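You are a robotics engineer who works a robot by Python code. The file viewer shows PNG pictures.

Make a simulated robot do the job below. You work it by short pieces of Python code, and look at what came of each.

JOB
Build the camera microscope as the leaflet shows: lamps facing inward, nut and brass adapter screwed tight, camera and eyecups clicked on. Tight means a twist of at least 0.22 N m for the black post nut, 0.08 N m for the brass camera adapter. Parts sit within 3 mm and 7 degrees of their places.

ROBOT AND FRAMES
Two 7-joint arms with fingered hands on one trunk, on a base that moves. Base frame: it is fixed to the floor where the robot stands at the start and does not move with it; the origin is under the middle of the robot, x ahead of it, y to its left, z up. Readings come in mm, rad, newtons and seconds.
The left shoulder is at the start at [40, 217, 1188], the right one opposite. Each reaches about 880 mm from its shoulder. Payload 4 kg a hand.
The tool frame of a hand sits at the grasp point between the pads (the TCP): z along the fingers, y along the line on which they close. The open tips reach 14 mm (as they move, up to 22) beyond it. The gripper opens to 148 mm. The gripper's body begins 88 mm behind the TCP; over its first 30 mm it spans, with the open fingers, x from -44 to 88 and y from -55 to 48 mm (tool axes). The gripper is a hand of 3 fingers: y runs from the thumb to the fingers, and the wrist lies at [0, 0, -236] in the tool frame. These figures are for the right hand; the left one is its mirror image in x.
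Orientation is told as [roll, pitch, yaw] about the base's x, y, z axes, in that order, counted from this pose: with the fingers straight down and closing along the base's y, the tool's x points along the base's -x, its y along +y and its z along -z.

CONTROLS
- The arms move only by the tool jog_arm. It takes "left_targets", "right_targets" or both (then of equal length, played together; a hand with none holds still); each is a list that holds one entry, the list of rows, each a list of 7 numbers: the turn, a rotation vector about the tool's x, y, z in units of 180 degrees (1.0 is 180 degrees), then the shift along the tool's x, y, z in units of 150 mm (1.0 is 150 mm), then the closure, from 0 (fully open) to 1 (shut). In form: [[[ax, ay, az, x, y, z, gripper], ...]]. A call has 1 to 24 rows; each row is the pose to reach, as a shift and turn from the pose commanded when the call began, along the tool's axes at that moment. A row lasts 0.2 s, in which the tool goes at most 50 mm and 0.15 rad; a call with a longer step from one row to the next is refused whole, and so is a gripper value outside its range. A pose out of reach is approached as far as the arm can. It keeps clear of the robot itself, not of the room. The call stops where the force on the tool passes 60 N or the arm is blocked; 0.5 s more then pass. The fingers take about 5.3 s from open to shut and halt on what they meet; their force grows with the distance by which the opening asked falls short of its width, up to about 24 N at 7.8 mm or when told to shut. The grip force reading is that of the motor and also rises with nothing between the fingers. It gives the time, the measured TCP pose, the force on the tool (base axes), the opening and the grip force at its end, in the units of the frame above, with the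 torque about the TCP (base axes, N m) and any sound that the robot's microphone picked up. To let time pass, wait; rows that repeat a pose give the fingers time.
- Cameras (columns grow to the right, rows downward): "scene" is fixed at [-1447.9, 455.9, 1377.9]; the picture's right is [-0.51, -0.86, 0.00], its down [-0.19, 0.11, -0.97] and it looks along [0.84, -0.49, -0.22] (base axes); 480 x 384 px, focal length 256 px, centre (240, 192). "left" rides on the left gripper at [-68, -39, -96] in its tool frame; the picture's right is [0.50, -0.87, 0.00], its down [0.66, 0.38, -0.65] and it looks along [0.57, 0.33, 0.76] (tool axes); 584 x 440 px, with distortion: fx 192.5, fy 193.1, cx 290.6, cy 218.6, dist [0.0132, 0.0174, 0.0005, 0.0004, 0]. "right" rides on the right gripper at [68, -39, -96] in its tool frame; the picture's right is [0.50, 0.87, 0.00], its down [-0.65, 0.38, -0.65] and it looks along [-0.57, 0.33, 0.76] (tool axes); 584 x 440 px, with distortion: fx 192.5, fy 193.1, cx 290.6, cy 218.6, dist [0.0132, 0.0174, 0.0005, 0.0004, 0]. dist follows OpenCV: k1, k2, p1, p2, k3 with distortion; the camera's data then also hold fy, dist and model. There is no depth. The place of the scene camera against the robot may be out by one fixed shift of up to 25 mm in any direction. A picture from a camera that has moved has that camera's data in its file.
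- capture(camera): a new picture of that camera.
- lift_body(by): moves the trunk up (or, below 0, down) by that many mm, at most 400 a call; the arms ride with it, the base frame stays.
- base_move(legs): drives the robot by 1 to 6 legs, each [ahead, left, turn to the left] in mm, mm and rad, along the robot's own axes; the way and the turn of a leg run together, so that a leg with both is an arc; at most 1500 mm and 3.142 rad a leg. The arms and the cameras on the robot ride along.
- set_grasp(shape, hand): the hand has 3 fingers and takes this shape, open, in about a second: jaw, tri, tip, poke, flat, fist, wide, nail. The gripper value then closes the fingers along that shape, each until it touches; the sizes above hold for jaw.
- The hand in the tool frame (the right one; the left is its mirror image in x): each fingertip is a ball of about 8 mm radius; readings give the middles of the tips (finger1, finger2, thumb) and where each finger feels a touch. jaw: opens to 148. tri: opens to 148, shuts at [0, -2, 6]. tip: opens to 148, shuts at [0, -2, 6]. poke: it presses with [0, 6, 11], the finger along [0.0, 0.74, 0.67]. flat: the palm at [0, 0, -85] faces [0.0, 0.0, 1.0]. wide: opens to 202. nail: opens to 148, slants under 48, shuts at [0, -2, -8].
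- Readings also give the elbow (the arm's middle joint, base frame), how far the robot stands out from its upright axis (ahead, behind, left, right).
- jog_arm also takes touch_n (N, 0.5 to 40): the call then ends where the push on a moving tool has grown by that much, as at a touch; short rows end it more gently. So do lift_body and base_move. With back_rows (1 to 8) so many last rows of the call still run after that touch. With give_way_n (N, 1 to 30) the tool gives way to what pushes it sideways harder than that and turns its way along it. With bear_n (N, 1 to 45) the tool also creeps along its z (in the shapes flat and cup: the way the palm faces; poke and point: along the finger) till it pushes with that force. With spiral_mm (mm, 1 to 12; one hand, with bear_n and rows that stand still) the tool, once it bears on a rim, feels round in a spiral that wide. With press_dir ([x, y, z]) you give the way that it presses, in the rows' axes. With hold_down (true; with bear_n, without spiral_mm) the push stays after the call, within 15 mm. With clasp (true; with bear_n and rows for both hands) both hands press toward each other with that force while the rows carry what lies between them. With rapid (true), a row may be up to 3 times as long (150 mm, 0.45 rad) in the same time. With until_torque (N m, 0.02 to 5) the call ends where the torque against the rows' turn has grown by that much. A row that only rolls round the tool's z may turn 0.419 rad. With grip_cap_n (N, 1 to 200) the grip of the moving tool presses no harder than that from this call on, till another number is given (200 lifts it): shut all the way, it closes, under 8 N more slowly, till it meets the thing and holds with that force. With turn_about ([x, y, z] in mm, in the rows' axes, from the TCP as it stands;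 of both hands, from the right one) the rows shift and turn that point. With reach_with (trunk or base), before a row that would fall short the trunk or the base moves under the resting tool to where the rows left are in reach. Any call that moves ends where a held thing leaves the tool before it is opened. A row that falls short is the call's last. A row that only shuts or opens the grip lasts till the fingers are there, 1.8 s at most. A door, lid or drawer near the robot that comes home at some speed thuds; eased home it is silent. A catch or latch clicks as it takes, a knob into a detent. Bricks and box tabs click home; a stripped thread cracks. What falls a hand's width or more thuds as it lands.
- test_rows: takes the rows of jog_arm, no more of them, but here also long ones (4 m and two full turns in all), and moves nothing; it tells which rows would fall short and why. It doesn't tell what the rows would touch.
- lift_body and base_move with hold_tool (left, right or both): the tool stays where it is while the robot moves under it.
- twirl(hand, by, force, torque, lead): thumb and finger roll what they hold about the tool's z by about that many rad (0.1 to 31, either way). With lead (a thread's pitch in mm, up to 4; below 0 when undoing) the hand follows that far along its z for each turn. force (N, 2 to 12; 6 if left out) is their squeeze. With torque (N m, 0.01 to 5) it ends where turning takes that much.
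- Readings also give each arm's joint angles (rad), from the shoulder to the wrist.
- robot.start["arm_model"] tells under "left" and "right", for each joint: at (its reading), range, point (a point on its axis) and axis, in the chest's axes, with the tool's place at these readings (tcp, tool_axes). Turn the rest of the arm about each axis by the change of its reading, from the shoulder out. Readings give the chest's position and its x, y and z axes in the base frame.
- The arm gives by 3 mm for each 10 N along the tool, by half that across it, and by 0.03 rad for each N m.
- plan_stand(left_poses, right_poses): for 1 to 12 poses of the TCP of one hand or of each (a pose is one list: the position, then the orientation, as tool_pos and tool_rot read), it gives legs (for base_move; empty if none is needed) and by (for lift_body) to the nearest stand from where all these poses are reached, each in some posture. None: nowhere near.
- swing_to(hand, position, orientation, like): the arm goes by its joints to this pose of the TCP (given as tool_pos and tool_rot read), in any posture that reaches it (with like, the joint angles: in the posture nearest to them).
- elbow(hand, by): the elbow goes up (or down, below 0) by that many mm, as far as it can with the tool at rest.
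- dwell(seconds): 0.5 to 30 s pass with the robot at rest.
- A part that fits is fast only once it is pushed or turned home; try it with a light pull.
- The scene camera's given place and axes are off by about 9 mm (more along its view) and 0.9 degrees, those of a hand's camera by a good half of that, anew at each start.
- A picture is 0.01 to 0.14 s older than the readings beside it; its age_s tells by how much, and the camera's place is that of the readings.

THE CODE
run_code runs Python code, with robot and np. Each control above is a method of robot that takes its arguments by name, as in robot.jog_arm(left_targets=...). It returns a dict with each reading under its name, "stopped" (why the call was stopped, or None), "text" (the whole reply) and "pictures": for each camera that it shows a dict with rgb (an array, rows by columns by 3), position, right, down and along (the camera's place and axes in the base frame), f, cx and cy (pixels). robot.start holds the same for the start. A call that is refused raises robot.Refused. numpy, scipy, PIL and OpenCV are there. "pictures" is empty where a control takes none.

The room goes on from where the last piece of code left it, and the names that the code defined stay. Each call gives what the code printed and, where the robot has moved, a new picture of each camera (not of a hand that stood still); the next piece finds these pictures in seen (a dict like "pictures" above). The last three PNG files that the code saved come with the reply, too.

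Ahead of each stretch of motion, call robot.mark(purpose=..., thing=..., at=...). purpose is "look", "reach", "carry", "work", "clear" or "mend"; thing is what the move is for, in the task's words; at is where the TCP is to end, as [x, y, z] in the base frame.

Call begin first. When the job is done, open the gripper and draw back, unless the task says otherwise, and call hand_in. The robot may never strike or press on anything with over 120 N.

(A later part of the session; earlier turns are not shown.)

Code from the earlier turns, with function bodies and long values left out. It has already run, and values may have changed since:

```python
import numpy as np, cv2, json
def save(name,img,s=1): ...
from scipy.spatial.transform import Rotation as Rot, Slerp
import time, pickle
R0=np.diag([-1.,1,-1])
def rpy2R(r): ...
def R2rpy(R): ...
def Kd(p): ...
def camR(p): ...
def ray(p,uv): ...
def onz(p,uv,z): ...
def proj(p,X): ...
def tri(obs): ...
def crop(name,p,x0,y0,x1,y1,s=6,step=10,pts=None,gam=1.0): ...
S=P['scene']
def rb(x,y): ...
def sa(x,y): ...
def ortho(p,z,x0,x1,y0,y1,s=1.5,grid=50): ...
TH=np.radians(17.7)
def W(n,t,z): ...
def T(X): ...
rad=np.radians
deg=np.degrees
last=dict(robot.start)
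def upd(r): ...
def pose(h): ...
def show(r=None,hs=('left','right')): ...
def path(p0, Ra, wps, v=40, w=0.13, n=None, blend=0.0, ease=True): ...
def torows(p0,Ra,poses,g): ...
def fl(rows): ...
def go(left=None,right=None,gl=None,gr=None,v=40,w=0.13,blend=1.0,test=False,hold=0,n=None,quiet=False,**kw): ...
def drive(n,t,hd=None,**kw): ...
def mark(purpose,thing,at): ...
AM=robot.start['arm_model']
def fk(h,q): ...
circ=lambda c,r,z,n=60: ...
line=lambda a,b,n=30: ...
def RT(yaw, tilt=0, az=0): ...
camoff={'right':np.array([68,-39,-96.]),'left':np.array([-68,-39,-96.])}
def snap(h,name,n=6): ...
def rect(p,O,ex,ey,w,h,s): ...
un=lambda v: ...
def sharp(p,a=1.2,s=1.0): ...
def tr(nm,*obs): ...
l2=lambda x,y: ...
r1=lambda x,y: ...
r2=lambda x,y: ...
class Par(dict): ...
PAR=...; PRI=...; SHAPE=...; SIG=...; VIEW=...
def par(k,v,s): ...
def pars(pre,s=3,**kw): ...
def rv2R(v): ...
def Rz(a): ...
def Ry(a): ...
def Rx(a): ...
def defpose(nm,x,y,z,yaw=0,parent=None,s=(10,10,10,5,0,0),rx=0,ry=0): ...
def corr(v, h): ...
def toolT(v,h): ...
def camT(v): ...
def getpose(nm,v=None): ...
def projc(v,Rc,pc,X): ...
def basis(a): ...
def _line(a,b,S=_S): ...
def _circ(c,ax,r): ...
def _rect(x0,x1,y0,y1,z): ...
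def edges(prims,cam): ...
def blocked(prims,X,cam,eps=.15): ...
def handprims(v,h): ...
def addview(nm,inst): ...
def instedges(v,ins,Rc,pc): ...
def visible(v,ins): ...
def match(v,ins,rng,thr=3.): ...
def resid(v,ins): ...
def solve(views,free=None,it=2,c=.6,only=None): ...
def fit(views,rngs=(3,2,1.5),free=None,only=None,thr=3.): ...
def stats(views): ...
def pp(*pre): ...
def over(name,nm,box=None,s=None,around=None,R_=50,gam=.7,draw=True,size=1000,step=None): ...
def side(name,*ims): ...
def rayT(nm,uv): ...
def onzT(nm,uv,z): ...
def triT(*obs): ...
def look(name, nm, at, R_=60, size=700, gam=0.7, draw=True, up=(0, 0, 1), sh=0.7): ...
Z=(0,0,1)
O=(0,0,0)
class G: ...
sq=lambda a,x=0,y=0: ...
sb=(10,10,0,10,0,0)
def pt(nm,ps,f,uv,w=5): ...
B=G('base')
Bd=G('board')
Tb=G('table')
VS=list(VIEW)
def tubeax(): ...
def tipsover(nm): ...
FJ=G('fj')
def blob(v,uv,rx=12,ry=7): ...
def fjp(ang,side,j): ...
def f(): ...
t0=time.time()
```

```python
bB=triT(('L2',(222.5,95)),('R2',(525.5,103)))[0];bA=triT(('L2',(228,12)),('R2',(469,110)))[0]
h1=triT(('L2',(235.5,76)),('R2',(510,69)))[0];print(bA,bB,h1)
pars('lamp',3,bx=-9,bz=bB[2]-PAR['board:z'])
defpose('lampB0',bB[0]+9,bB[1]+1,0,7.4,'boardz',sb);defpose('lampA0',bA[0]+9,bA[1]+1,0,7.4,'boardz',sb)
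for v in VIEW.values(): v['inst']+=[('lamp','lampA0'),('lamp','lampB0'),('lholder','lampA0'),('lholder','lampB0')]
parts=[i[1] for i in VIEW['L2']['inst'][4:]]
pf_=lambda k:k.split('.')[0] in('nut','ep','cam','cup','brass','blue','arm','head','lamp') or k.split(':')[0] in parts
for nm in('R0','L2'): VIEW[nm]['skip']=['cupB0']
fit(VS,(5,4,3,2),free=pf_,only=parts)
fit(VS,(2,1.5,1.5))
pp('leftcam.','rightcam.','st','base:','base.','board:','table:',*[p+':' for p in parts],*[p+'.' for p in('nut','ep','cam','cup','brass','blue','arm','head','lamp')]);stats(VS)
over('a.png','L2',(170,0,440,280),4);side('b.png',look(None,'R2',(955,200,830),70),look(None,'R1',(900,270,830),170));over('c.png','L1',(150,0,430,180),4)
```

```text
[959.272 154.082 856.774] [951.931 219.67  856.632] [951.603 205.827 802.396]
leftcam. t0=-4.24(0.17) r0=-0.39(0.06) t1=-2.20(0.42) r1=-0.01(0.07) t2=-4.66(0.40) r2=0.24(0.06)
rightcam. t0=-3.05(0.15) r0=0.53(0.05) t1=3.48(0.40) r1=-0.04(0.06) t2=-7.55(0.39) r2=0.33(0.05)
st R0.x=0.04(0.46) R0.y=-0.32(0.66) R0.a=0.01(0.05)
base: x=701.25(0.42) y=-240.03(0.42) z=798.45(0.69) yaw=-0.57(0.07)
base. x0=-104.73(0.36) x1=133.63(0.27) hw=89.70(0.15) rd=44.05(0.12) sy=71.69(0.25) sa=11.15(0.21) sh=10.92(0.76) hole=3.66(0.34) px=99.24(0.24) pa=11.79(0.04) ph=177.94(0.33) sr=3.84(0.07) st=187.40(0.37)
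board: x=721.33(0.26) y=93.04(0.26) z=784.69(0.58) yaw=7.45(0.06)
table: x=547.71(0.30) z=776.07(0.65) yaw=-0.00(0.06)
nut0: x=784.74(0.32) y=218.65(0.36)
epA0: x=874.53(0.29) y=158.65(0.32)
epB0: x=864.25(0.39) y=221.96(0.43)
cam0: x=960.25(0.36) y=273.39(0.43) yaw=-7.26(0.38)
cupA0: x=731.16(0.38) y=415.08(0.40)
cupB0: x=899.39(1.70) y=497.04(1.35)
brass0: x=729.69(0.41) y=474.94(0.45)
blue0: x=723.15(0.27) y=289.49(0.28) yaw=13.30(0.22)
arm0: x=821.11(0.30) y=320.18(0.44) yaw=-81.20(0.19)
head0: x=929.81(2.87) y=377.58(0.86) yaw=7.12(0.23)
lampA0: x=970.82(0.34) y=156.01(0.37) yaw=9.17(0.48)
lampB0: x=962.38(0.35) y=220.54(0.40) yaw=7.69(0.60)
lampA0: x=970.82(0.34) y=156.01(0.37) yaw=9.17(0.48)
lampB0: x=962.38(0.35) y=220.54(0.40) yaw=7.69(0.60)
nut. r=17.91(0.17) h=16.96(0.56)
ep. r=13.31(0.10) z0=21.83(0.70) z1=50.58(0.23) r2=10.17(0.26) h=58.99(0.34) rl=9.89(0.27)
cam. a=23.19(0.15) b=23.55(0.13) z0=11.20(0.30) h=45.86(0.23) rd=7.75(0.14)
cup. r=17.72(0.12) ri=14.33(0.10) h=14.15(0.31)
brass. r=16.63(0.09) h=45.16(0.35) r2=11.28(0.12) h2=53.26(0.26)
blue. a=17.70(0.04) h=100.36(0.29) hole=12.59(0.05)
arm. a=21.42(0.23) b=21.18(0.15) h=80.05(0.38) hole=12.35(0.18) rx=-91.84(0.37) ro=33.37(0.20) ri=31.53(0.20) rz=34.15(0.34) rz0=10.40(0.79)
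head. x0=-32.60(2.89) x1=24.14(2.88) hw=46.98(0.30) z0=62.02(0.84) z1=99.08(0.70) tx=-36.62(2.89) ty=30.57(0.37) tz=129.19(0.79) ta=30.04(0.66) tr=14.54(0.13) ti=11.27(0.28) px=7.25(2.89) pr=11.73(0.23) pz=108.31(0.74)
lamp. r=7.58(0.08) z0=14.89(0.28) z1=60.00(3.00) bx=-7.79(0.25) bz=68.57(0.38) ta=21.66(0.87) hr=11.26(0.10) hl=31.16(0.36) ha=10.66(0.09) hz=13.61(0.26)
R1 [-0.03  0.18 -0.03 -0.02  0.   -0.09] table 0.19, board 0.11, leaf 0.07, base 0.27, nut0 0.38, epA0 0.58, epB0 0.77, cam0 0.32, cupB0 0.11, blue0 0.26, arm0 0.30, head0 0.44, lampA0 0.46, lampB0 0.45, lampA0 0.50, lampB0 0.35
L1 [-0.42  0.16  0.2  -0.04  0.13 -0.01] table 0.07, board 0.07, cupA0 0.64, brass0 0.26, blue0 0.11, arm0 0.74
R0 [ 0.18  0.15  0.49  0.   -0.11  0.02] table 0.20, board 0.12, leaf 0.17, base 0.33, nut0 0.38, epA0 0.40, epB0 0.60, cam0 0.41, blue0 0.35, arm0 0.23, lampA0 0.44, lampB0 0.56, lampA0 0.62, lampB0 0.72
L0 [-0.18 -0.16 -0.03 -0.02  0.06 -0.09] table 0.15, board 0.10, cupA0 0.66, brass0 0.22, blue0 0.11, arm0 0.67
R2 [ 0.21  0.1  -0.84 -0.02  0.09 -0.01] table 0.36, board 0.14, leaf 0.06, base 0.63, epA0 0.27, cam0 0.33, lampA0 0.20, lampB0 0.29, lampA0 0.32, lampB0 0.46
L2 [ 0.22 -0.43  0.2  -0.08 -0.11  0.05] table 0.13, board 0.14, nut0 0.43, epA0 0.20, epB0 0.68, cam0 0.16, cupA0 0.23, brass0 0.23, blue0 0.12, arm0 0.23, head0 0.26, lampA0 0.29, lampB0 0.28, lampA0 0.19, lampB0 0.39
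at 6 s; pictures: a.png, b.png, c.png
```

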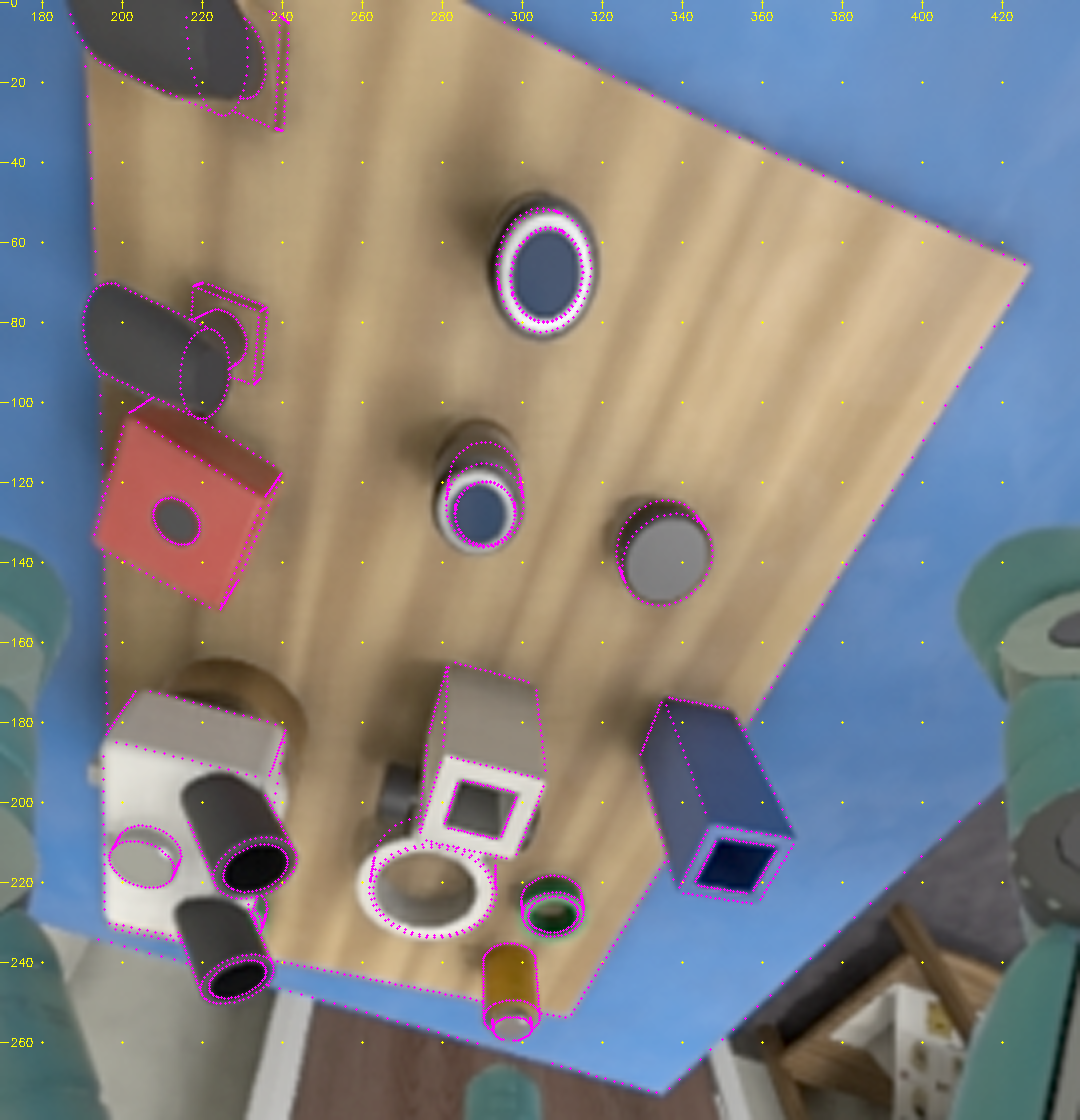

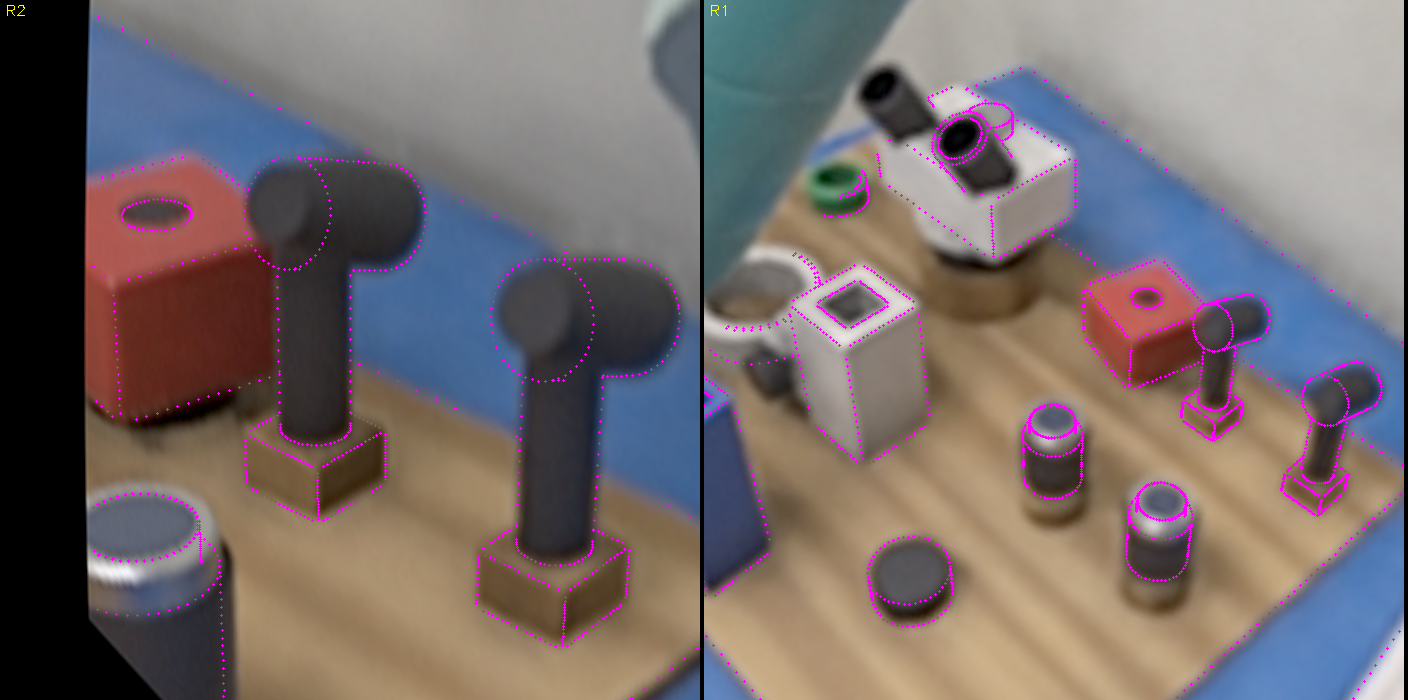

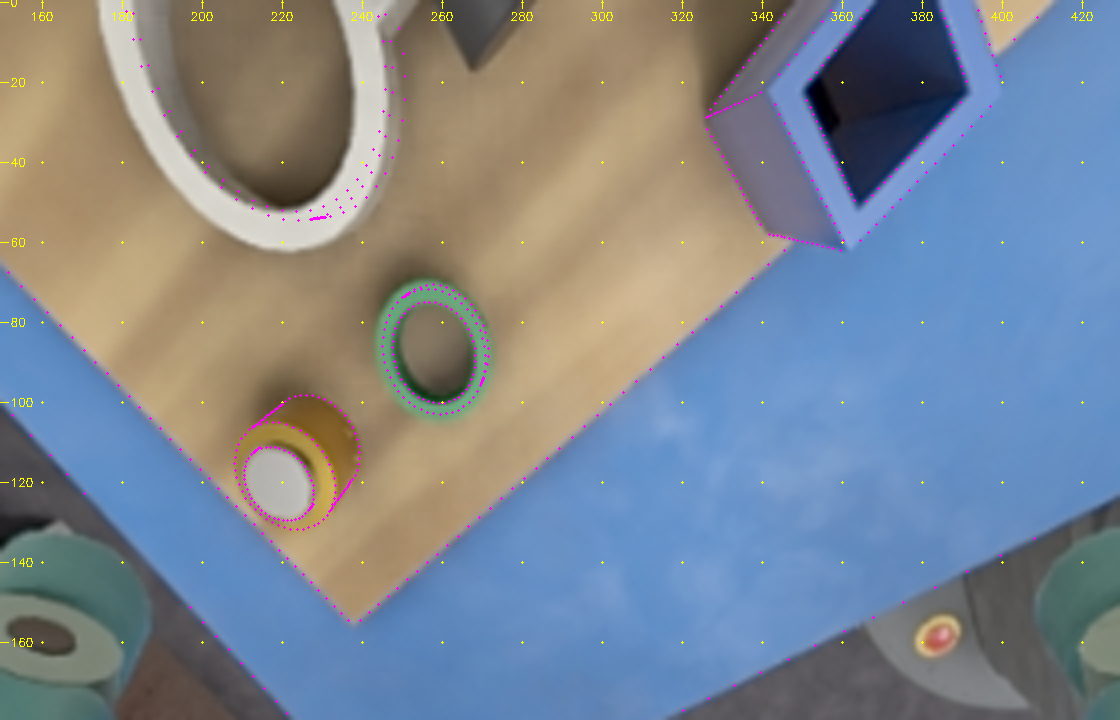

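```python
src=open('vis.py').read().replace("        elif k=='sph':","""        elif k=='cone':
            c,ax,r,r1,l0,l1=q[1:];a,u,w=basis(ax);c=np.array(c,float);E+=[_circ(c+a*l0,a,r),_circ(c+a*l1,a,r1)]
            d=cam-c;du,dw=d@u,d@w;ph=np.arctan2(dw,du);al=np.arccos(np.clip((r+(r1-r)*(d@a-l0)/(l1-l0))/np.hypot(du,dw),-1,1))
            for s in(1,-1):
                o=np.cos(ph+s*al)*u+np.sin(ph+s*al)*w;E.append(_line(c+r*o+a*l0,c+r1*o+a*l1))
        elif k=='sph':""")
open('vis.py','w').write(src);exec(src)
pars('lamp',3,hr=8.7,hr1=11.7,bz=71,ta=(30,8),hl=32)
def f():
    g=G('lamp');ax=(np.cos(rad(g.ta)),0,-np.sin(rad(g.ta)));c=(g.bx,0,g.bz)
    return [('cyls',O,Z,g.r,g.z0,g.z1),('circ',(0,0,g.z0),Z,g.r),('cone',c,ax,g.hr,g.hr1,0,g.hl)]+[('ocyl',c,ax,g.hr+(g.hr1-g.hr)*k,g.hl*k,g.hl) for k in(0,.3,.6,.9)]
SHAPE['lamp']=f
pars('arm',3,rx=-100,ro=40,ri=31,rz=(24,10),rz0=(0,2));pars('ep',3,r=15,r2=13.5,rl=9.8,h=59,z1=51,z0=18);pars('cup',3,r=19.7,ri=14.3,h=15)
PAR['epB0:x']=865.5
fit(VS,(3,2,1.5),free=pf_,only=parts);fit(VS,(1.5,1.5))
pp('arm0:','lampA0:','lampB0:','epA0:','epB0:','cupA0:',*[p+'.' for p in('ep','cup','arm','lamp')]);stats(VS)
from scipy.optimize import least_squares
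def chest(bn=None,bt=None,hd=None,cz=None):
    if bn is None: return Rz(-TH)@np.array(last['chest axes']).T,T(last['chest position'])
    R=Rz(rad(hd));return R,np.array([bn,bt,cz])+R@[5,3,0]
def ik(h,pT,RW,ch,q0,reg=3.):
    Rc,c=ch;Rt=Rc.T@Rz(-TH)@RW;pt_=Rc.T@(np.array(pT)-c);lo,hi=np.array(AM[h]['range']).T;q0=np.clip(q0,lo+.01,hi-.01)
    def r(q):
        p,R,_=fk(h,q);return np.r_[p-pt_,300*cv2.Rodrigues(Rt.T@R)[0].ravel(),reg*(q-q0),30*np.maximum(0,.3-np.minimum(q-lo,hi-q))]
    s=least_squares(r,q0,bounds=(lo,hi),max_nfev=60);pts=fk(h,s.x)[2]@Rc.T+c
    return s.x,np.linalg.norm(s.fun[:6]),np.minimum(s.x-lo,hi-s.x).min(),pts[3]
ch=chest(270,-25,-30,1150);q=np.array(last['left_joint angles'])
for nm,p,R in[('lampA',(971,156,828),RT(37.5)),('lampA',(971,156,828),RT(157.5)),('lampB',(962,220,828),RT(-82.5)),('sockL',(702,-168,840),RT(60)),('sockR',(701,-312,840),RT(0)),('sockR',(701,-312,840),RT(120)),('blue',(723,289,870),RT(13)),('post hi',(800,-240,1090),RT(0)),('head',(930,378,870),RT(7)),('cupB',(899,497,800),RT(0)),('brass',(730,475,820),RT(0)),('ep',(630,-270,1040),RT(0,30)),('ep',(630,-270,1040),RT(120,30))]:
    s=ik('left',p,R,ch,q+[0,0,0,0,0,0,rad(deg(R2rpy(R)[2]-TH)+35)]);print(nm,s[0].round(2),round(s[1],1),round(s[2],2),s[3].round())
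```

```text
arm0: x=821.11(0.30) y=319.95(0.43) yaw=-81.95(0.13)
lampA0: x=970.76(0.33) y=156.00(0.37) yaw=8.59(0.46)
lampB0: x=962.34(0.34) y=220.54(0.40) yaw=7.68(0.58)
epA0: x=874.42(0.26) y=158.58(0.31)
epB0: x=866.30(0.28) y=223.08(0.34)
cupA0: x=731.38(0.36) y=414.64(0.38)
ep. r=15.69(0.10) z0=23.51(0.55) z1=52.45(0.22) r2=13.42(0.11) h=58.72(0.19) rl=9.80(0.07)
cup. r=19.36(0.07) ri=14.20(0.07) h=17.62(0.24)
arm. a=21.34(0.23) b=21.09(0.15) h=80.18(0.38) hole=12.33(0.18) rx=-97.79(0.37) ro=38.44(0.12) ri=29.57(0.13) rz=26.63(0.33) rz0=-1.70(0.84)
lamp. r=7.59(0.07) z0=14.79(0.28) z1=60.00(3.00) bx=-10.29(0.23) bz=72.03(0.30) ta=25.65(0.60) hr=8.28(0.15) hl=33.65(0.36) ha=10.68(0.08) hz=13.49(0.26) hr1=11.70(0.14)
R1 [ 0.01  0.17  0.   -0.02  0.   -0.09] table 0.19, board 0.10, leaf 0.07, base 0.27, nut0 0.38, epA0 0.55, epB0 0.54, cam0 0.32, cupB0 0.24, blue0 0.25, arm0 0.40, head0 0.44, lampA0 0.32, lampB0 0.35, lampA0 0.49, lampB0 0.35
L1 [-0.42  0.18  0.16 -0.04  0.13 -0.03] table 0.07, board 0.07, cupA0 0.12, brass0 0.25, blue0 0.11, arm0 0.42
R0 [ 0.15  0.17  0.5   0.   -0.11  0.02] table 0.20, board 0.12, leaf 0.17, base 0.30, nut0 0.38, epA0 0.21, epB0 0.33, cam0 0.39, blue0 0.34, arm0 0.27, lampA0 0.36, lampB0 0.39, lampA0 0.57, lampB0 0.72
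L0 [-0.14 -0.18 -0.1  -0.02  0.08 -0.06] table 0.16, board 0.09, cupA0 0.31, brass0 0.23, blue0 0.12, arm0 0.26
R2 [ 0.23  0.1  -0.86 -0.02  0.09 -0.01] table 0.38, board 0.14, leaf 0.06, base 0.63, epA0 0.46, cam0 0.32, lampA0 0.16, lampB0 0.23, lampA0 0.30, lampB0 0.44
L2 [ 0.14 -0.44  0.29 -0.09 -0.12  0.04] table 0.13, board 0.14, nut0 0.42, epA0 0.27, epB0 0.22, cam0 0.17, cupA0 0.44, brass0 0.24, blue0 0.12, arm0 0.37, head0 0.26, lampA0 0.43, lampB0 0.35, lampA0 0.26, lampB0 0.40
lampA [ 1.19  1.04 -1.23  1.21 -2.33  1.84 -0.83] 0.0 0.53 [ 735.  305. 1084.]
lampA [ 1.19  1.04 -1.23  1.21 -2.33  1.84  1.27] 0.0 0.53 [ 735.  305. 1084.]
lampB [ 1.67  1.15 -2.07  1.25 -1.81  1.43 -2.85] 1.0 0.15 [ 725.  336. 1156.]
sockL [ 1.23  0.47 -1.36  1.89 -2.57  2.12  0.64] 0.1 0.29 [ 762.  103. 1045.]
sockR [ 1.29  0.08 -1.38  1.34 -2.57  2.05 -0.52] 0.1 0.29 [ 720.  -34. 1058.]
sockR [ 1.29  0.08 -1.38  1.34 -2.57  2.05  1.58] 0.1 0.29 [ 720.  -34. 1058.]
blue [ 1.63  1.85 -1.79  2.23 -2.22  1.75 -0.97] 0.2 0.28 [ 532.  490. 1141.]
post hi [ 1.75  0.24 -1.29  1.17 -2.51  2.51 -1.07] 0.0 0.35 [ 749.   16. 1226.]
head [ 1.32  1.45 -1.45  1.18 -2.09  1.75 -1.73] 0.1 0.77 [ 655.  418. 1138.]
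cupB [ 1.09  1.48 -1.54  0.85 -1.72  1.44 -2.14] 0.1 0.81 [ 643.  427. 1124.]
brass [ 1.75  2.06 -1.95  1.73 -2.18  1.64 -1.84] 0.1 0.51 [ 459.  505. 1114.]
ep [ 1.85 -0.01 -1.55  1.87 -2.57  2.41 -0.13] 0.1 0.29 [ 699.  -62. 1255.]
ep [ 1.85 -0.01 -1.55  1.87 -2.57  2.41  1.96] 0.1 0.29 [ 699.  -62. 1255.]
at 6 s; pictures: none, as the robot has not moved
```

```python
def obsR(az,el,camdir):
    # right tool z toward (az,el); camera lies toward camdir (deg; 0 = below, 90 = left, 180 = above)
    return Rz(TH+rad(az))@Ry(-rad(90+el))@Rz(rad(-30-camdir))@R0
ch=chest(270,-28,-30,1186);rng_=np.random.default_rng(0)
for nm,c,R in[('far',(520,-510,990),obsR(72,-10,90)),('near',(600,-570,990),obsR(55,-10,-90)),('below',(520,-510,1000),obsR(55,-28,0)),('above',(520,-510,1000),obsR(55,10,180))]:
    p=T(W(*c)-R@camoff['right']);print(nm,p.round());sols=[]
    for i in range(14):
        lo,hi=np.array(AM['right']['range']).T
        s=ik('right',p,R,ch,np.r_[1.2,.9,-1.3,1.4,rng_.uniform(lo[4:],hi[4:])],reg=1)
        if s[1]<1 and not any(np.abs(s[0]-o).max()<.8 for o in sols): sols.append(s[0]);print('   ',s[0].round(2),round(s[2],2),s[3].round())
print(last['right_joint angles'])
```

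```text
far [ 624. -444.  973.]
    [ 1.56  0.72 -2.27  1.08 -2.36 -1.73 -1.11] 0.3 [ 335. -574. 1165.]
    [ 0.83  0.62 -0.53  1.08 -1.65  2.11  1.48] 0.75 [ 308. -529.  999.]
    [ 1.51  0.75 -2.15  1.08 -0.37  1.72  1.02] 0.42 [ 327. -576. 1154.]
near [ 590. -448.  974.]
    [ 1.2   1.09 -1.59  1.53 -0.46  1.16 -1.67] 0.97 [ 200. -594. 1115.]
    [ 0.53  0.84 -0.42  1.53  2.71 -1.52  2.78] 0.16 [ 197. -539.  982.]
    [ 0.5   0.79 -0.33  1.53 -1.41  1.59 -1.23] 0.99 [ 203. -530.  969.]
    [ 1.63  1.01 -2.27  1.53 -2.53 -1.19  1.77] 0.3 [ 235. -599. 1179.]
    [ 0.5   0.32  0.32  1.53  2.63 -2.45 -2.73] 0.23 [ 301. -436.  899.]
below [ 590. -411. 1024.]
    [ 1.39  1.14 -1.51  1.83 -0.96  1.    0.62] 0.68 [ 193. -600. 1157.]
    [ 0.62  0.41  0.12  1.83  2.56 -2.44 -0.81] 0.3 [ 310. -473.  933.]
    [ 0.68  0.82 -0.36  1.83 -1.73  1.66  0.79] 0.68 [ 225. -552. 1004.]
    [ 1.08  1.09 -1.07  1.83  2.56 -1.16 -1.77] 0.3 [ 192. -593. 1109.]
above [ 582. -421.  939.]
    [ 1.06  0.96 -1.76  1.38 -2.41 -1.44  0.15] 0.45 [ 229. -580. 1069.]
    [ 0.33  0.3   0.24  1.39  2.72 -2.14  1.52] 0.14 [ 262. -405.  868.]
    [ 1.2   0.94 -1.99  1.38  0.02  1.49  2.34] 0.57 [ 246. -585. 1089.]
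[1.635, 0.489, -1.532, 2.103, -2.859, 1.99, 3.018]
at 6 s; pictures: none, as the robot has not moved
```

```python
mark('reach','lamps',pose('left')[0])
r=drive(268,-28,TH-rad(30),hold_tool='both');show(r)
print(last['left_joint angles'],last['right_joint angles'])
Robs=obsR(72,-10,90);pobs=W(520,-510,990)-Robs@camoff['right']
p0,Ra=pose('right');Rmid=Slerp([0,1],Rot.from_matrix([Ra,Robs]))(.3).as_matrix()
wr=[(W(650,-180,1070),Rmid),(pobs,Robs)];wl=[(W(966,155,900),RT(38))]
for p,R in path(p0,Ra,wr,blend=1):
    tp=np.array([T(p+R@np.array(x)) for x in last['right_fingertips']+[camoff['right']]]);print(tp.round().tolist())
go(left=wl,right=wr,test=True)
```

```text
base T [266.1 -25.3   0. ] -12.49 None
t 11.4 stopped: None
  left W [ 752.9  472.2 1018.5] T [ 860.8  220.9 1018.5] rpy [ -0.1   0.  -17.6] F [1.2, -0.4, -1.7] Tq [-0.01, 0.01, 0.0] w 147.8 gf 0.2
  right W [ 818.6  141.1 1038.5] T [ 822.7 -114.5 1038.5] rpy [ 23.1 -34.8 -19.1] F [-0.4, -0.3, 0.4] Tq [0.01, -0.03, 0.05] w 147.9 gf 0.1
[1.541, 1.429, -1.3, 1.775, -2.349, 2.271, -2.133] [1.566, -0.089, -1.456, 1.648, -2.765, 1.714, 2.782]
[[776.0, -49.0, 1014.0], [872.0, -122.0, 1091.0], [778.0, -192.0, 1007.0], [683.0, -124.0, 1064.0]]
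[[739.0, -61.0, 1027.0], [837.0, -138.0, 1095.0], [742.0, -202.0, 1008.0], [648.0, -141.0, 1073.0]]
[[702.0, -74.0, 1041.0], [802.0, -155.0, 1100.0], [707.0, -213.0, 1010.0], [613.0, -159.0, 1082.0]]
[[665.0, -87.0, 1055.0], [768.0, -171.0, 1104.0], [671.0, -222.0, 1012.0], [578.0, -176.0, 1090.0]]
[[633.0, -103.0, 1066.0], [738.0, -190.0, 1105.0], [640.0, -235.0, 1011.0], [548.0, -197.0, 1095.0]]
[[614.0, -129.0, 1071.0], [722.0, -217.0, 1098.0], [622.0, -253.0, 1002.0], [532.0, -227.0, 1093.0]]
[[608.0, -163.0, 1070.0], [719.0, -251.0, 1083.0], [616.0, -278.0, 986.0], [529.0, -264.0, 1082.0]]
[[604.0, -199.0, 1068.0], [717.0, -286.0, 1066.0], [611.0, -303.0, 971.0], [527.0, -303.0, 1070.0]]
[[601.0, -236.0, 1065.0], [715.0, -320.0, 1049.0], [606.0, -328.0, 956.0], [526.0, -341.0, 1057.0]]
[[598.0, -274.0, 1061.0], [713.0, -353.0, 1032.0], [601.0, -352.0, 942.0], [525.0, -379.0, 1043.0]]
[[595.0, -313.0, 1057.0], [710.0, -386.0, 1015.0], [596.0, -376.0, 929.0], [523.0, -417.0, 1029.0]]
[[593.0, -353.0, 1052.0], [708.0, -418.0, 998.0], [590.0, -401.0, 918.0], [522.0, -455.0, 1014.0]]
[[591.0, -394.0, 1046.0], [705.0, -449.0, 981.0], [585.0, -425.0, 907.0], [521.0, -492.0, 998.0]]
[[590.0, -415.0, 1042.0], [704.0, -464.0, 973.0], [582.0, -437.0, 902.0], [520.0, -510.0, 990.0]]
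14 rows: every row is in reach
left fingertips at the last pose, as now bent (base frame): [[878.0, 523.0, 896.0], [798.0, 406.0, 896.0], [939.0, 395.0, 896.0]]
right fingertips at the last pose, as now bent (base frame): [[687.0, -215.0, 1042.0], [810.0, -228.0, 973.0], [687.0, -240.0, 903.0]]
at 11 s; pictures: scene
```

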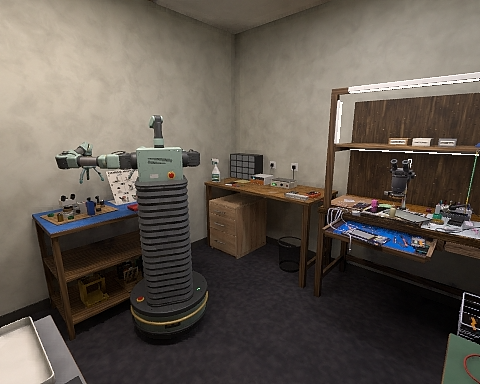

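```python
print([T(onz(S,uv,0)).round() for uv in[(0,332),(45,318)]])
print('wall corner',onzT('L1',(77,83),0),onzT('L1',(105,55),0),onzT('R0',(60,200),0),onzT('R0',(120,170),0))
ims=[]
for nm in('R0','R1'):
    v=VIEW[nm];R,t=toolT(v,'left');c=t+R@camoff['left'];ims.append(look(None,nm,c,70,draw=False));print(c,camT(v)[1],t)
side('a.png',*ims)
crop('b.png',S,0,280,100,350,8)
```

```text
[array([1068.,  862.,    0.]), array([1002.,  613.,    0.])]
wall corner [1100.493 1277.886    0.   ] [1096.103 1065.244    0.   ] [ 1550.547 -1651.509     0.   ] [ 1191.09  -1162.713     0.   ]
[ 568.972  221.66  1119.444] [ 351.025 -160.191 1234.146] [ 515.635  279.539 1023.704]
[ 739.491  355.315 1119.849] [ 650.672  -75.458 1234.814] [ 671.097  393.645 1023.86 ]
at 11 s; pictures: a.png, b.png
```

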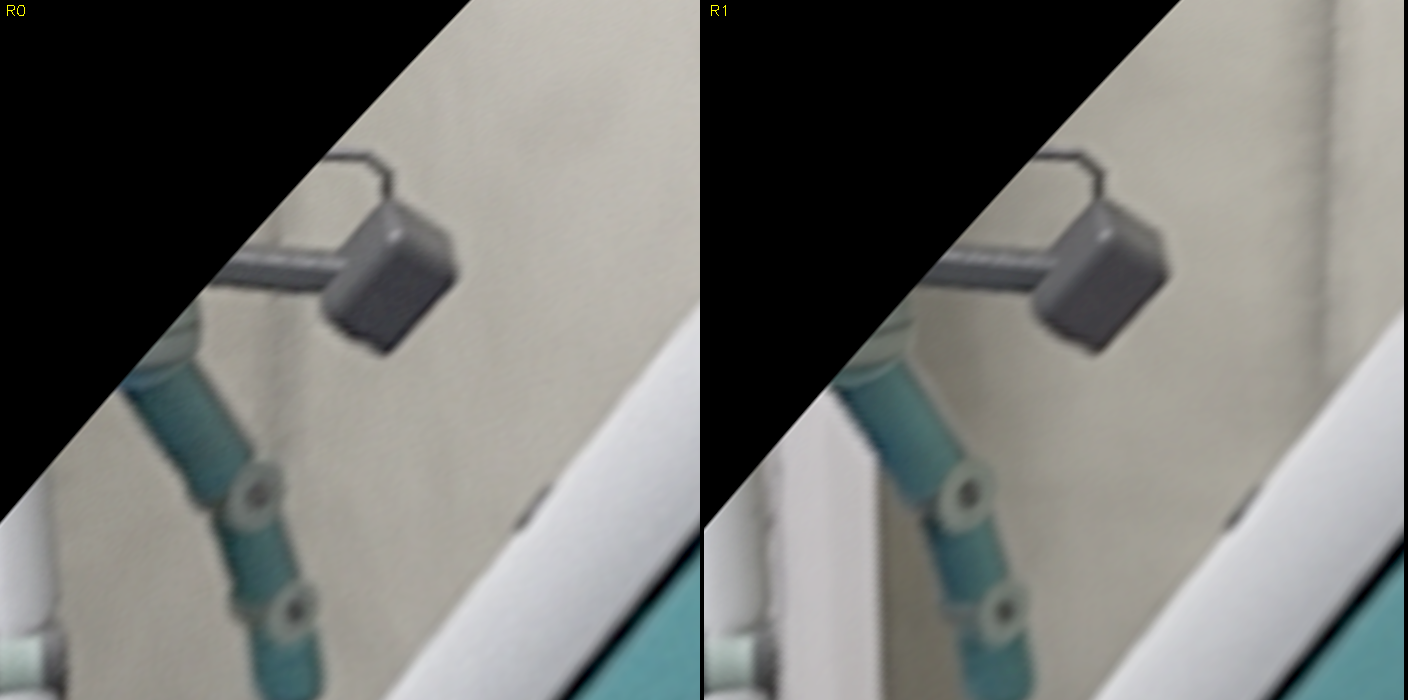

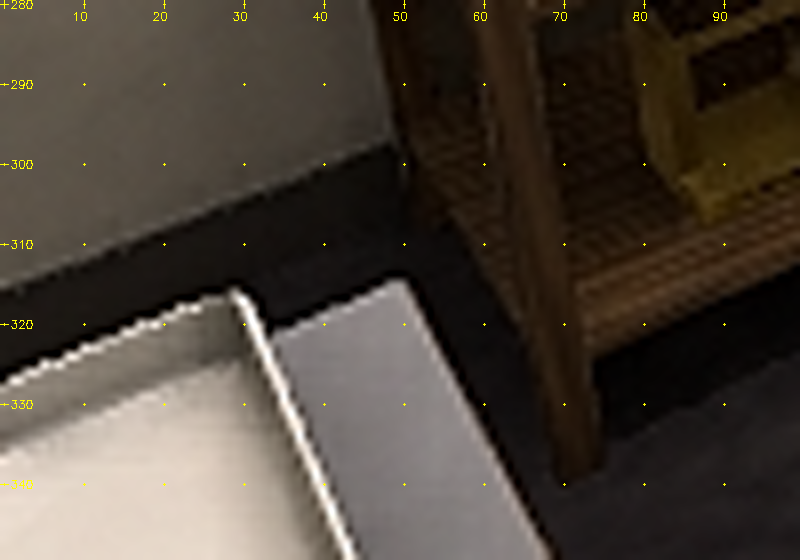

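```python
INST=list(VIEW['L2']['inst'])
def shot(i,hs='LR',n=4):
    out=[]
    for c in hs:
        nm=c+str(i);snap({'L':'left','R':'right'}[c],nm,n);addview(nm,INST);out.append(nm)
    return out
shot(3)
gop=lambda r:float(np.clip(1-2*(r-8.2)/148,0,1))
mark('reach','lamp',wl[-1][0])
r=go(left=wl,right=wr,gl=gop(29),gr=gop(20),v=35,w=.11)
print(last['left_joint angles'],last['right_joint angles'],last['left_fingertips'])
shot(4)
```

```text
t 15.8 stopped: None
  left W [871.5 442.3 902. ] T [964.7 156.4 902. ] rpy [ 0.1 -0.1 55.5] F [0.4, -0.2, 0.0] Tq [-0.02, 0.0, -0.02] w 41.4 gf 0.1
  right W [ 729.4 -233.6  973.5] T [ 623.8 -444.3  973.5] rpy [78.4 29.3 -6. ] F [0.0, -1.4, -0.7] Tq [0.02, 0.0, 0.01] w 22.4 gf 0.0
   left joints allow a turn about the tool's z of : [2.269, -4.014]
   right joints allow a turn about the tool's z of : [1.571, -4.363]
[1.225, 1.084, -1.159, 1.297, -2.409, 1.986, -0.864] [0.918, 0.703, -0.796, 1.091, -1.381, 1.953, 1.477] [[-24.9, 13.6, 6.2], [24.8, 14.4, 6.0], [-0.1, -28.7, 4.9]]
at 16 s; pictures: scene, right, left
```

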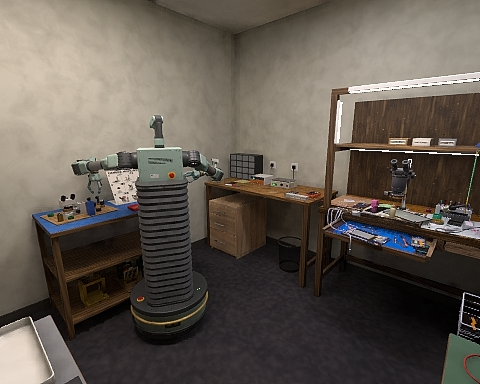

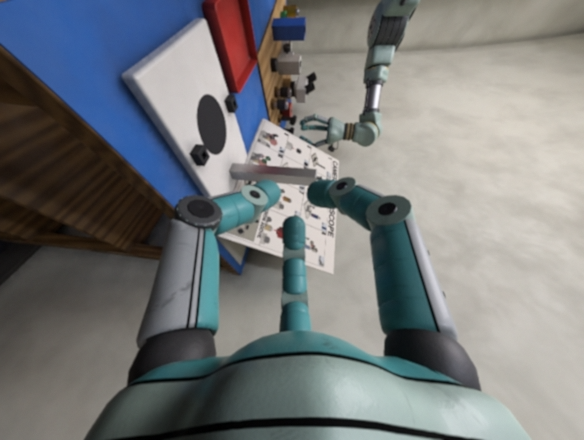

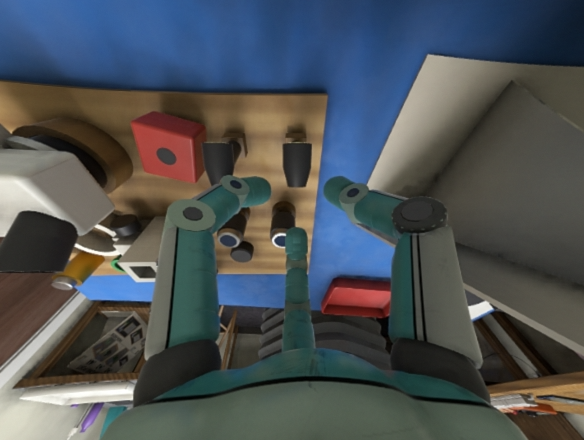

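```python
VS=list(VIEW)
new=['L3','R3','L4','R4']
vf=lambda k:k[1]=='[' or k.startswith('st')
fit(new,(3,2),free=vf);fit(VS,(2,1.5,1.5))
pp('leftcam.','rightcam.','st','base:','base.','board:','table:','lampA0:','lampB0:','cam0:','lamp.','cam.');stats(VS)
side('a.png',over(None,'L4',(120,80,380,290),4),look(None,'L4',(971,156,830),60,gam=.5))
side('b.png',look(None,'R4',(740,-240,870),170,900),look(None,'R4',(965,156,930),130,700,draw=False))
```

```text
leftcam. t0=-4.06(0.13) r0=-0.37(0.04) t1=-2.19(0.27) r1=-0.08(0.05) t2=-4.99(0.25) r2=0.28(0.04)
rightcam. t0=-2.99(0.13) r0=0.49(0.04) t1=3.45(0.27) r1=-0.06(0.04) t2=-7.85(0.26) r2=0.31(0.04)
st R0.x=-0.09(0.40) R0.y=0.02(0.60) R0.a=-0.01(0.05) L3.x=0.19(0.25) L3.y=-0.64(0.41) L3.a=0.08(0.03)
base: x=701.36(0.30) y=-240.24(0.27) z=798.39(0.25) yaw=-0.60(0.05)
base. x0=-105.29(0.15) x1=133.73(0.19) hw=89.92(0.09) rd=44.01(0.09) sy=71.82(0.17) sa=10.25(0.11) sh=13.58(0.23) hole=3.63(0.32) px=99.45(0.15) pa=11.87(0.02) ph=178.14(0.19) sr=3.86(0.05) st=187.52(0.22)
board: x=721.00(0.22) y=93.01(0.21) z=785.64(0.27) yaw=7.35(0.04)
table: x=547.69(0.26) z=776.96(0.27) yaw=-0.08(0.04)
lampA0: x=970.21(0.22) y=155.46(0.25) yaw=8.03(0.27)
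lampB0: x=961.80(0.23) y=219.89(0.26) yaw=7.74(0.34)
cam0: x=959.61(0.23) y=272.46(0.28) yaw=-7.26(0.20)
lamp. r=7.62(0.05) z0=14.75(0.18) z1=60.00(3.00) bx=-10.32(0.11) bz=72.02(0.18) ta=25.36(0.37) hr=8.28(0.08) hl=33.36(0.13) ha=10.66(0.05) hz=13.60(0.16) hr1=11.89(0.08)
cam. a=22.99(0.07) b=23.12(0.06) z0=10.81(0.17) h=46.00(0.12) rd=7.78(0.08)
R1 [ 0.24  0.38  0.13 -0.03  0.06 -0.1 ] table 0.25, board 0.08, leaf 0.06, base 0.28, nut0 0.40, epA0 0.58, epB0 0.56, cam0 0.34, cupB0 0.36, blue0 0.26, arm0 0.33, head0 0.45, lampA0 0.36, lampB0 0.36, lampA0 0.51, lampB0 0.34
L1 [-0.39 -0.1   0.52 -0.06  0.16 -0.05] table 0.08, board 0.07, cupA0 0.12, brass0 0.30, blue0 0.12, arm0 0.10
R0 [ 0.19  0.19  0.59  0.03 -0.09 -0.01] table 0.20, board 0.14, leaf 0.14, base 0.25, nut0 0.40, epA0 0.27, epB0 0.40, cam0 0.40, blue0 0.33, arm0 0.26, lampA0 0.39, lampB0 0.39, lampA0 0.58, lampB0 0.74
L0 [-0.19 -0.19  0.09 -0.02  0.07 -0.07] table 0.15, board 0.09, cupA0 0.32, brass0 0.23, blue0 0.12, arm0 0.14
R2 [ 0.47  0.28 -0.57 -0.02  0.12 -0.01] table 0.40, board 0.13, leaf 0.06, base 0.58, epA0 0.48, cam0 0.35, lampA0 0.19, lampB0 0.25, lampA0 0.32, lampB0 0.43
L2 [-0.34 -0.54  0.26 -0.07 -0.07  0.05] table 0.11, board 0.14, nut0 0.41, epA0 0.23, epB0 0.19, cam0 0.20, cupA0 0.44, brass0 0.18, blue0 0.12, arm0 0.15, head0 0.31, lampA0 0.40, lampB0 0.32, lampA0 0.25, lampB0 0.39
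L3 [-0.13 -0.03 -0.15  0.01 -0.05 -0.05] table 0.10, board 0.12, nut0 0.41, epA0 0.21, epB0 0.24, cam0 0.24, cupA0 0.44, cupB0 0.62, brass0 0.19, blue0 0.12, arm0 0.12, head0 0.33, lampA0 0.39, lampB0 0.33, lampA0 0.27, lampB0 0.35
R3 [-0.2  -0.28 -0.75 -0.02  0.01  0.02] table 0.39, board 0.18, leaf 0.07, base 0.51, epA0 0.45, cam0 0.36, lampA0 0.19, lampB0 0.25, lampA0 0.33, lampB0 0.45
L4 [ 0.21  0.44 -0.33  0.   -0.02  0.03] table 0.22, board 0.17, leaf 0.42, base 0.50, nut0 0.44, epA0 0.33, epB0 0.28, cam0 0.31, cupA0 0.38, brass0 0.30, arm0 0.22, head0 0.26, lampA0 0.63, lampB0 0.49, lampA0 0.31, lampB0 0.22
R4 [ 0.13 -0.15  0.2  -0.06 -0.02 -0.1 ] table 0.31, board 0.19, leaf 0.25, base 0.27, nut0 0.51, epA0 0.33, epB0 0.36, cam0 0.39, cupA0 0.57, brass0 0.58, blue0 0.27, arm0 0.40, head0 0.49, lampA0 0.47, lampB0 0.48, lampA0 0.30, lampB0 0.35
at 16 s; pictures: a.png, b.png
```

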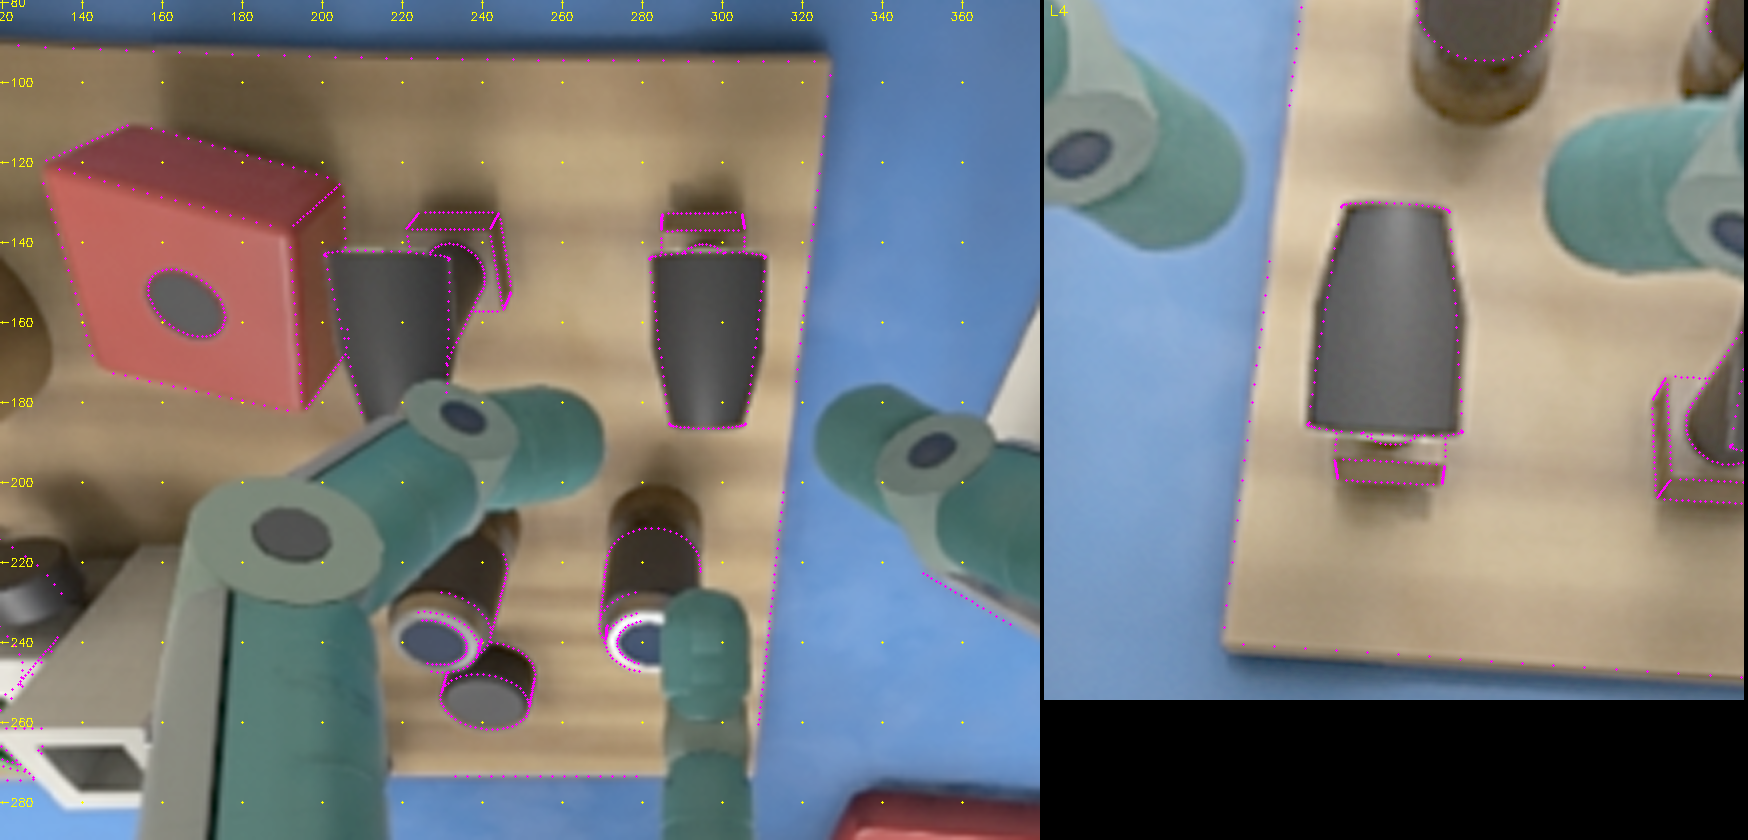

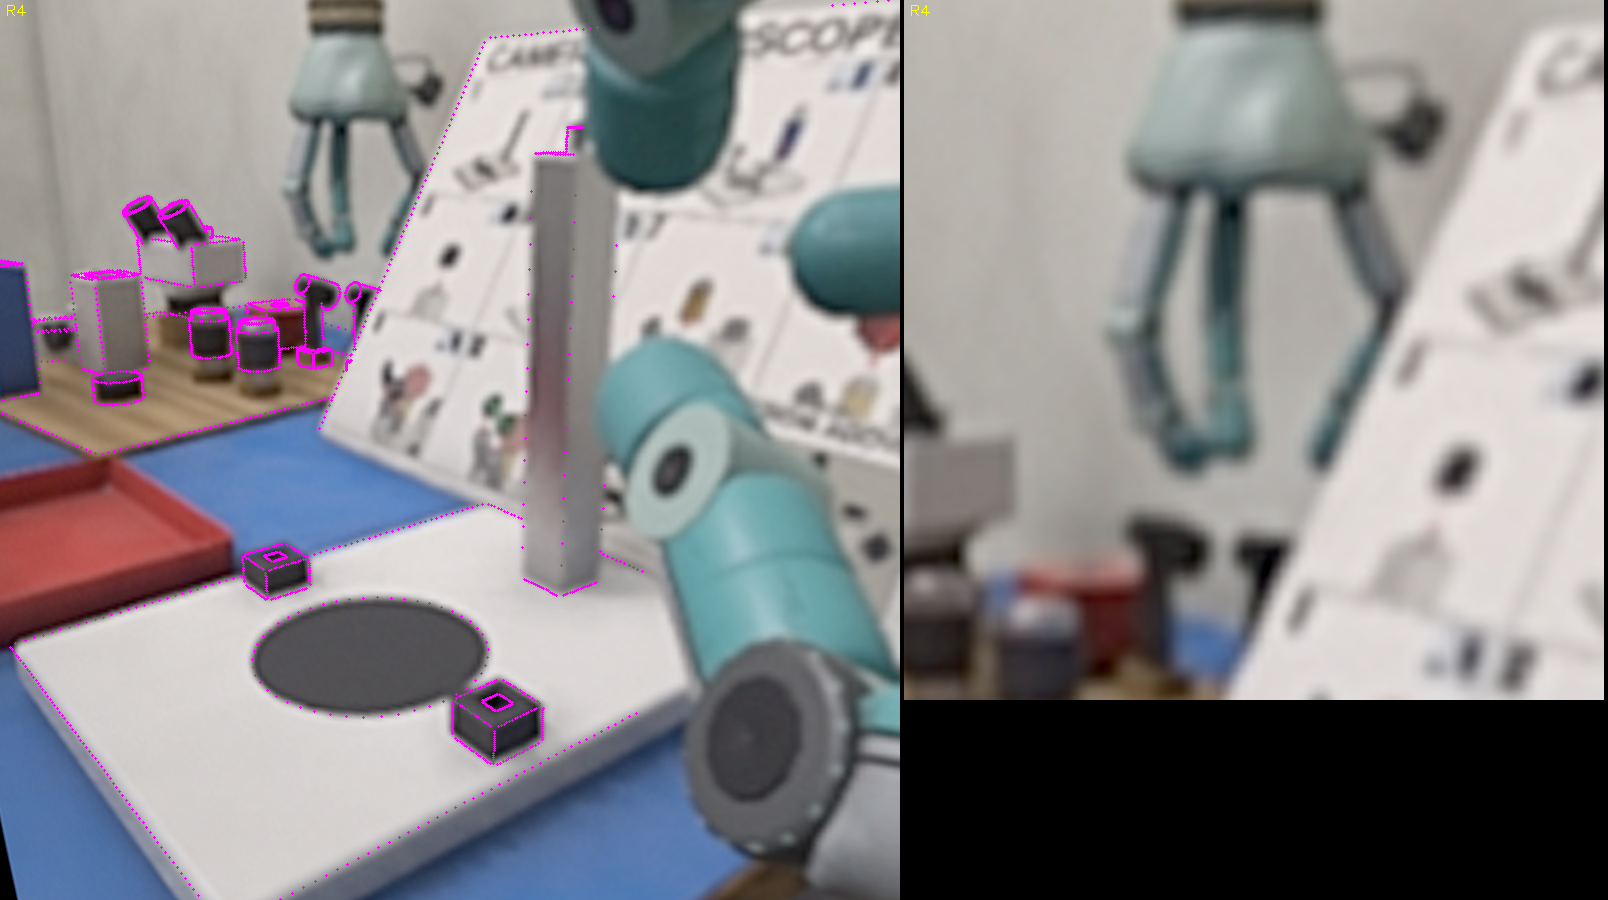

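```python
def curv(): return list(VIEW.values())[-1]
def standc():
    st=curv()['stand'];b=T([*last['robot x, y, heading'][:2],0]);Rs=Rz(rad(PAR[st+'a']));return Rs,b-Rs@b+[PAR[st+'x'],PAR[st+'y'],0]
def HW(p,Rh):
    # hand pose in the model frame (z-up hand frame) -> tool pose as read
    if np.isscalar(Rh): Rh=Rz(rad(Rh))
    Rs,ts=standc();return Rz(TH)@Rs.T@(np.array(p,float)-ts),Rz(TH)@Rs.T@Rh@R0
def HM(h='left'):
    p,R=pose(h);Rs,ts=standc();return Rs@T(p)+ts,Rs@Rz(-TH)@R@R0
def ang(R):
    z=R[:,2];Rt=rv2R(un(np.cross([0,0,1],z)+[1e-12,0,0])*np.arccos(np.clip(z[2],-1,1)));Y=Rt.T@R;v=deg(cv2.Rodrigues(Rt)[0].ravel())
    return np.array([deg(np.arctan2(Y[1,0],Y[0,0])),v[0],v[1]])
def show(r=None,hs=('left',)):
    r=r or last
    print('t',r.get('t'),'stopped:',r.get('stopped'))
    for h in hs:
        p,R=HM(h)
        print(' ',h,p.round(1),'yaw,rx,ry',ang(R).round(2),'F',T(last[h+'_ft_force']).round(1),'Tq',T(last[h+'_torque']).round(2),'w',last[h+'_grip_width'],'gf',last[h+'_finger_force'],'\n    q',last[h+'_joint angles'],'tips',last[h+'_fingertips'])
    known=set(robot.start.keys())
    for k,v in r.items():
        if k not in known: print('  ',k,':',v)
def xyz(nm): return getpose(nm)[1]
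a=xyz('lampA0');print(a,HM())
tg=HW(a+[0,0,45],37.5)
mark('reach','lamp',tg[0])
r=go(left=[HW(a+[0,0,98],37.5),tg],right=[pose('right')],gr=gop(62),v=14,blend=.5)
```

```text
[970.207 155.462 785.637] (array([964.665, 156.683, 902.   ]), array([[ 0.79 , -0.613, -0.   ],
       [ 0.613,  0.79 , -0.001],
       [ 0.001,  0.001,  1.   ]]))
t 17.6 stopped: None
  left [969.2 153.  830.3] yaw,rx,ry [37.84  0.08 -0.01] F [-0.2  0.9  0.6] Tq [-0.01  0.    0.01] w 41.4 gf 0.2 
    q [1.084, 1.023, -1.127, 1.196, -2.374, 1.806, -0.824] tips [[-24.9, 13.6, 6.2], [24.8, 14.4, 6.0], [-0.1, -28.7, 4.9]]
  right [ 624.7 -444.5  973.5] yaw,rx,ry [-47.71  76.05 -24.6 ] F [0.2 0.7 0.8] Tq [0.   0.   0.03] w 106.2 gf 0.0 
    q [0.918, 0.703, -0.796, 1.091, -1.381, 1.953, 1.477] tips [[52.9, 31.6, 6.0], [-53.0, 30.1, 6.7], [-0.1, -62.4, 6.0]]
   left joints allow a turn about the tool's z of : [2.269, -4.014]
   right joints allow a turn about the tool's z of : [1.571, -4.363]
at 18 s; pictures: scene, right, left
```

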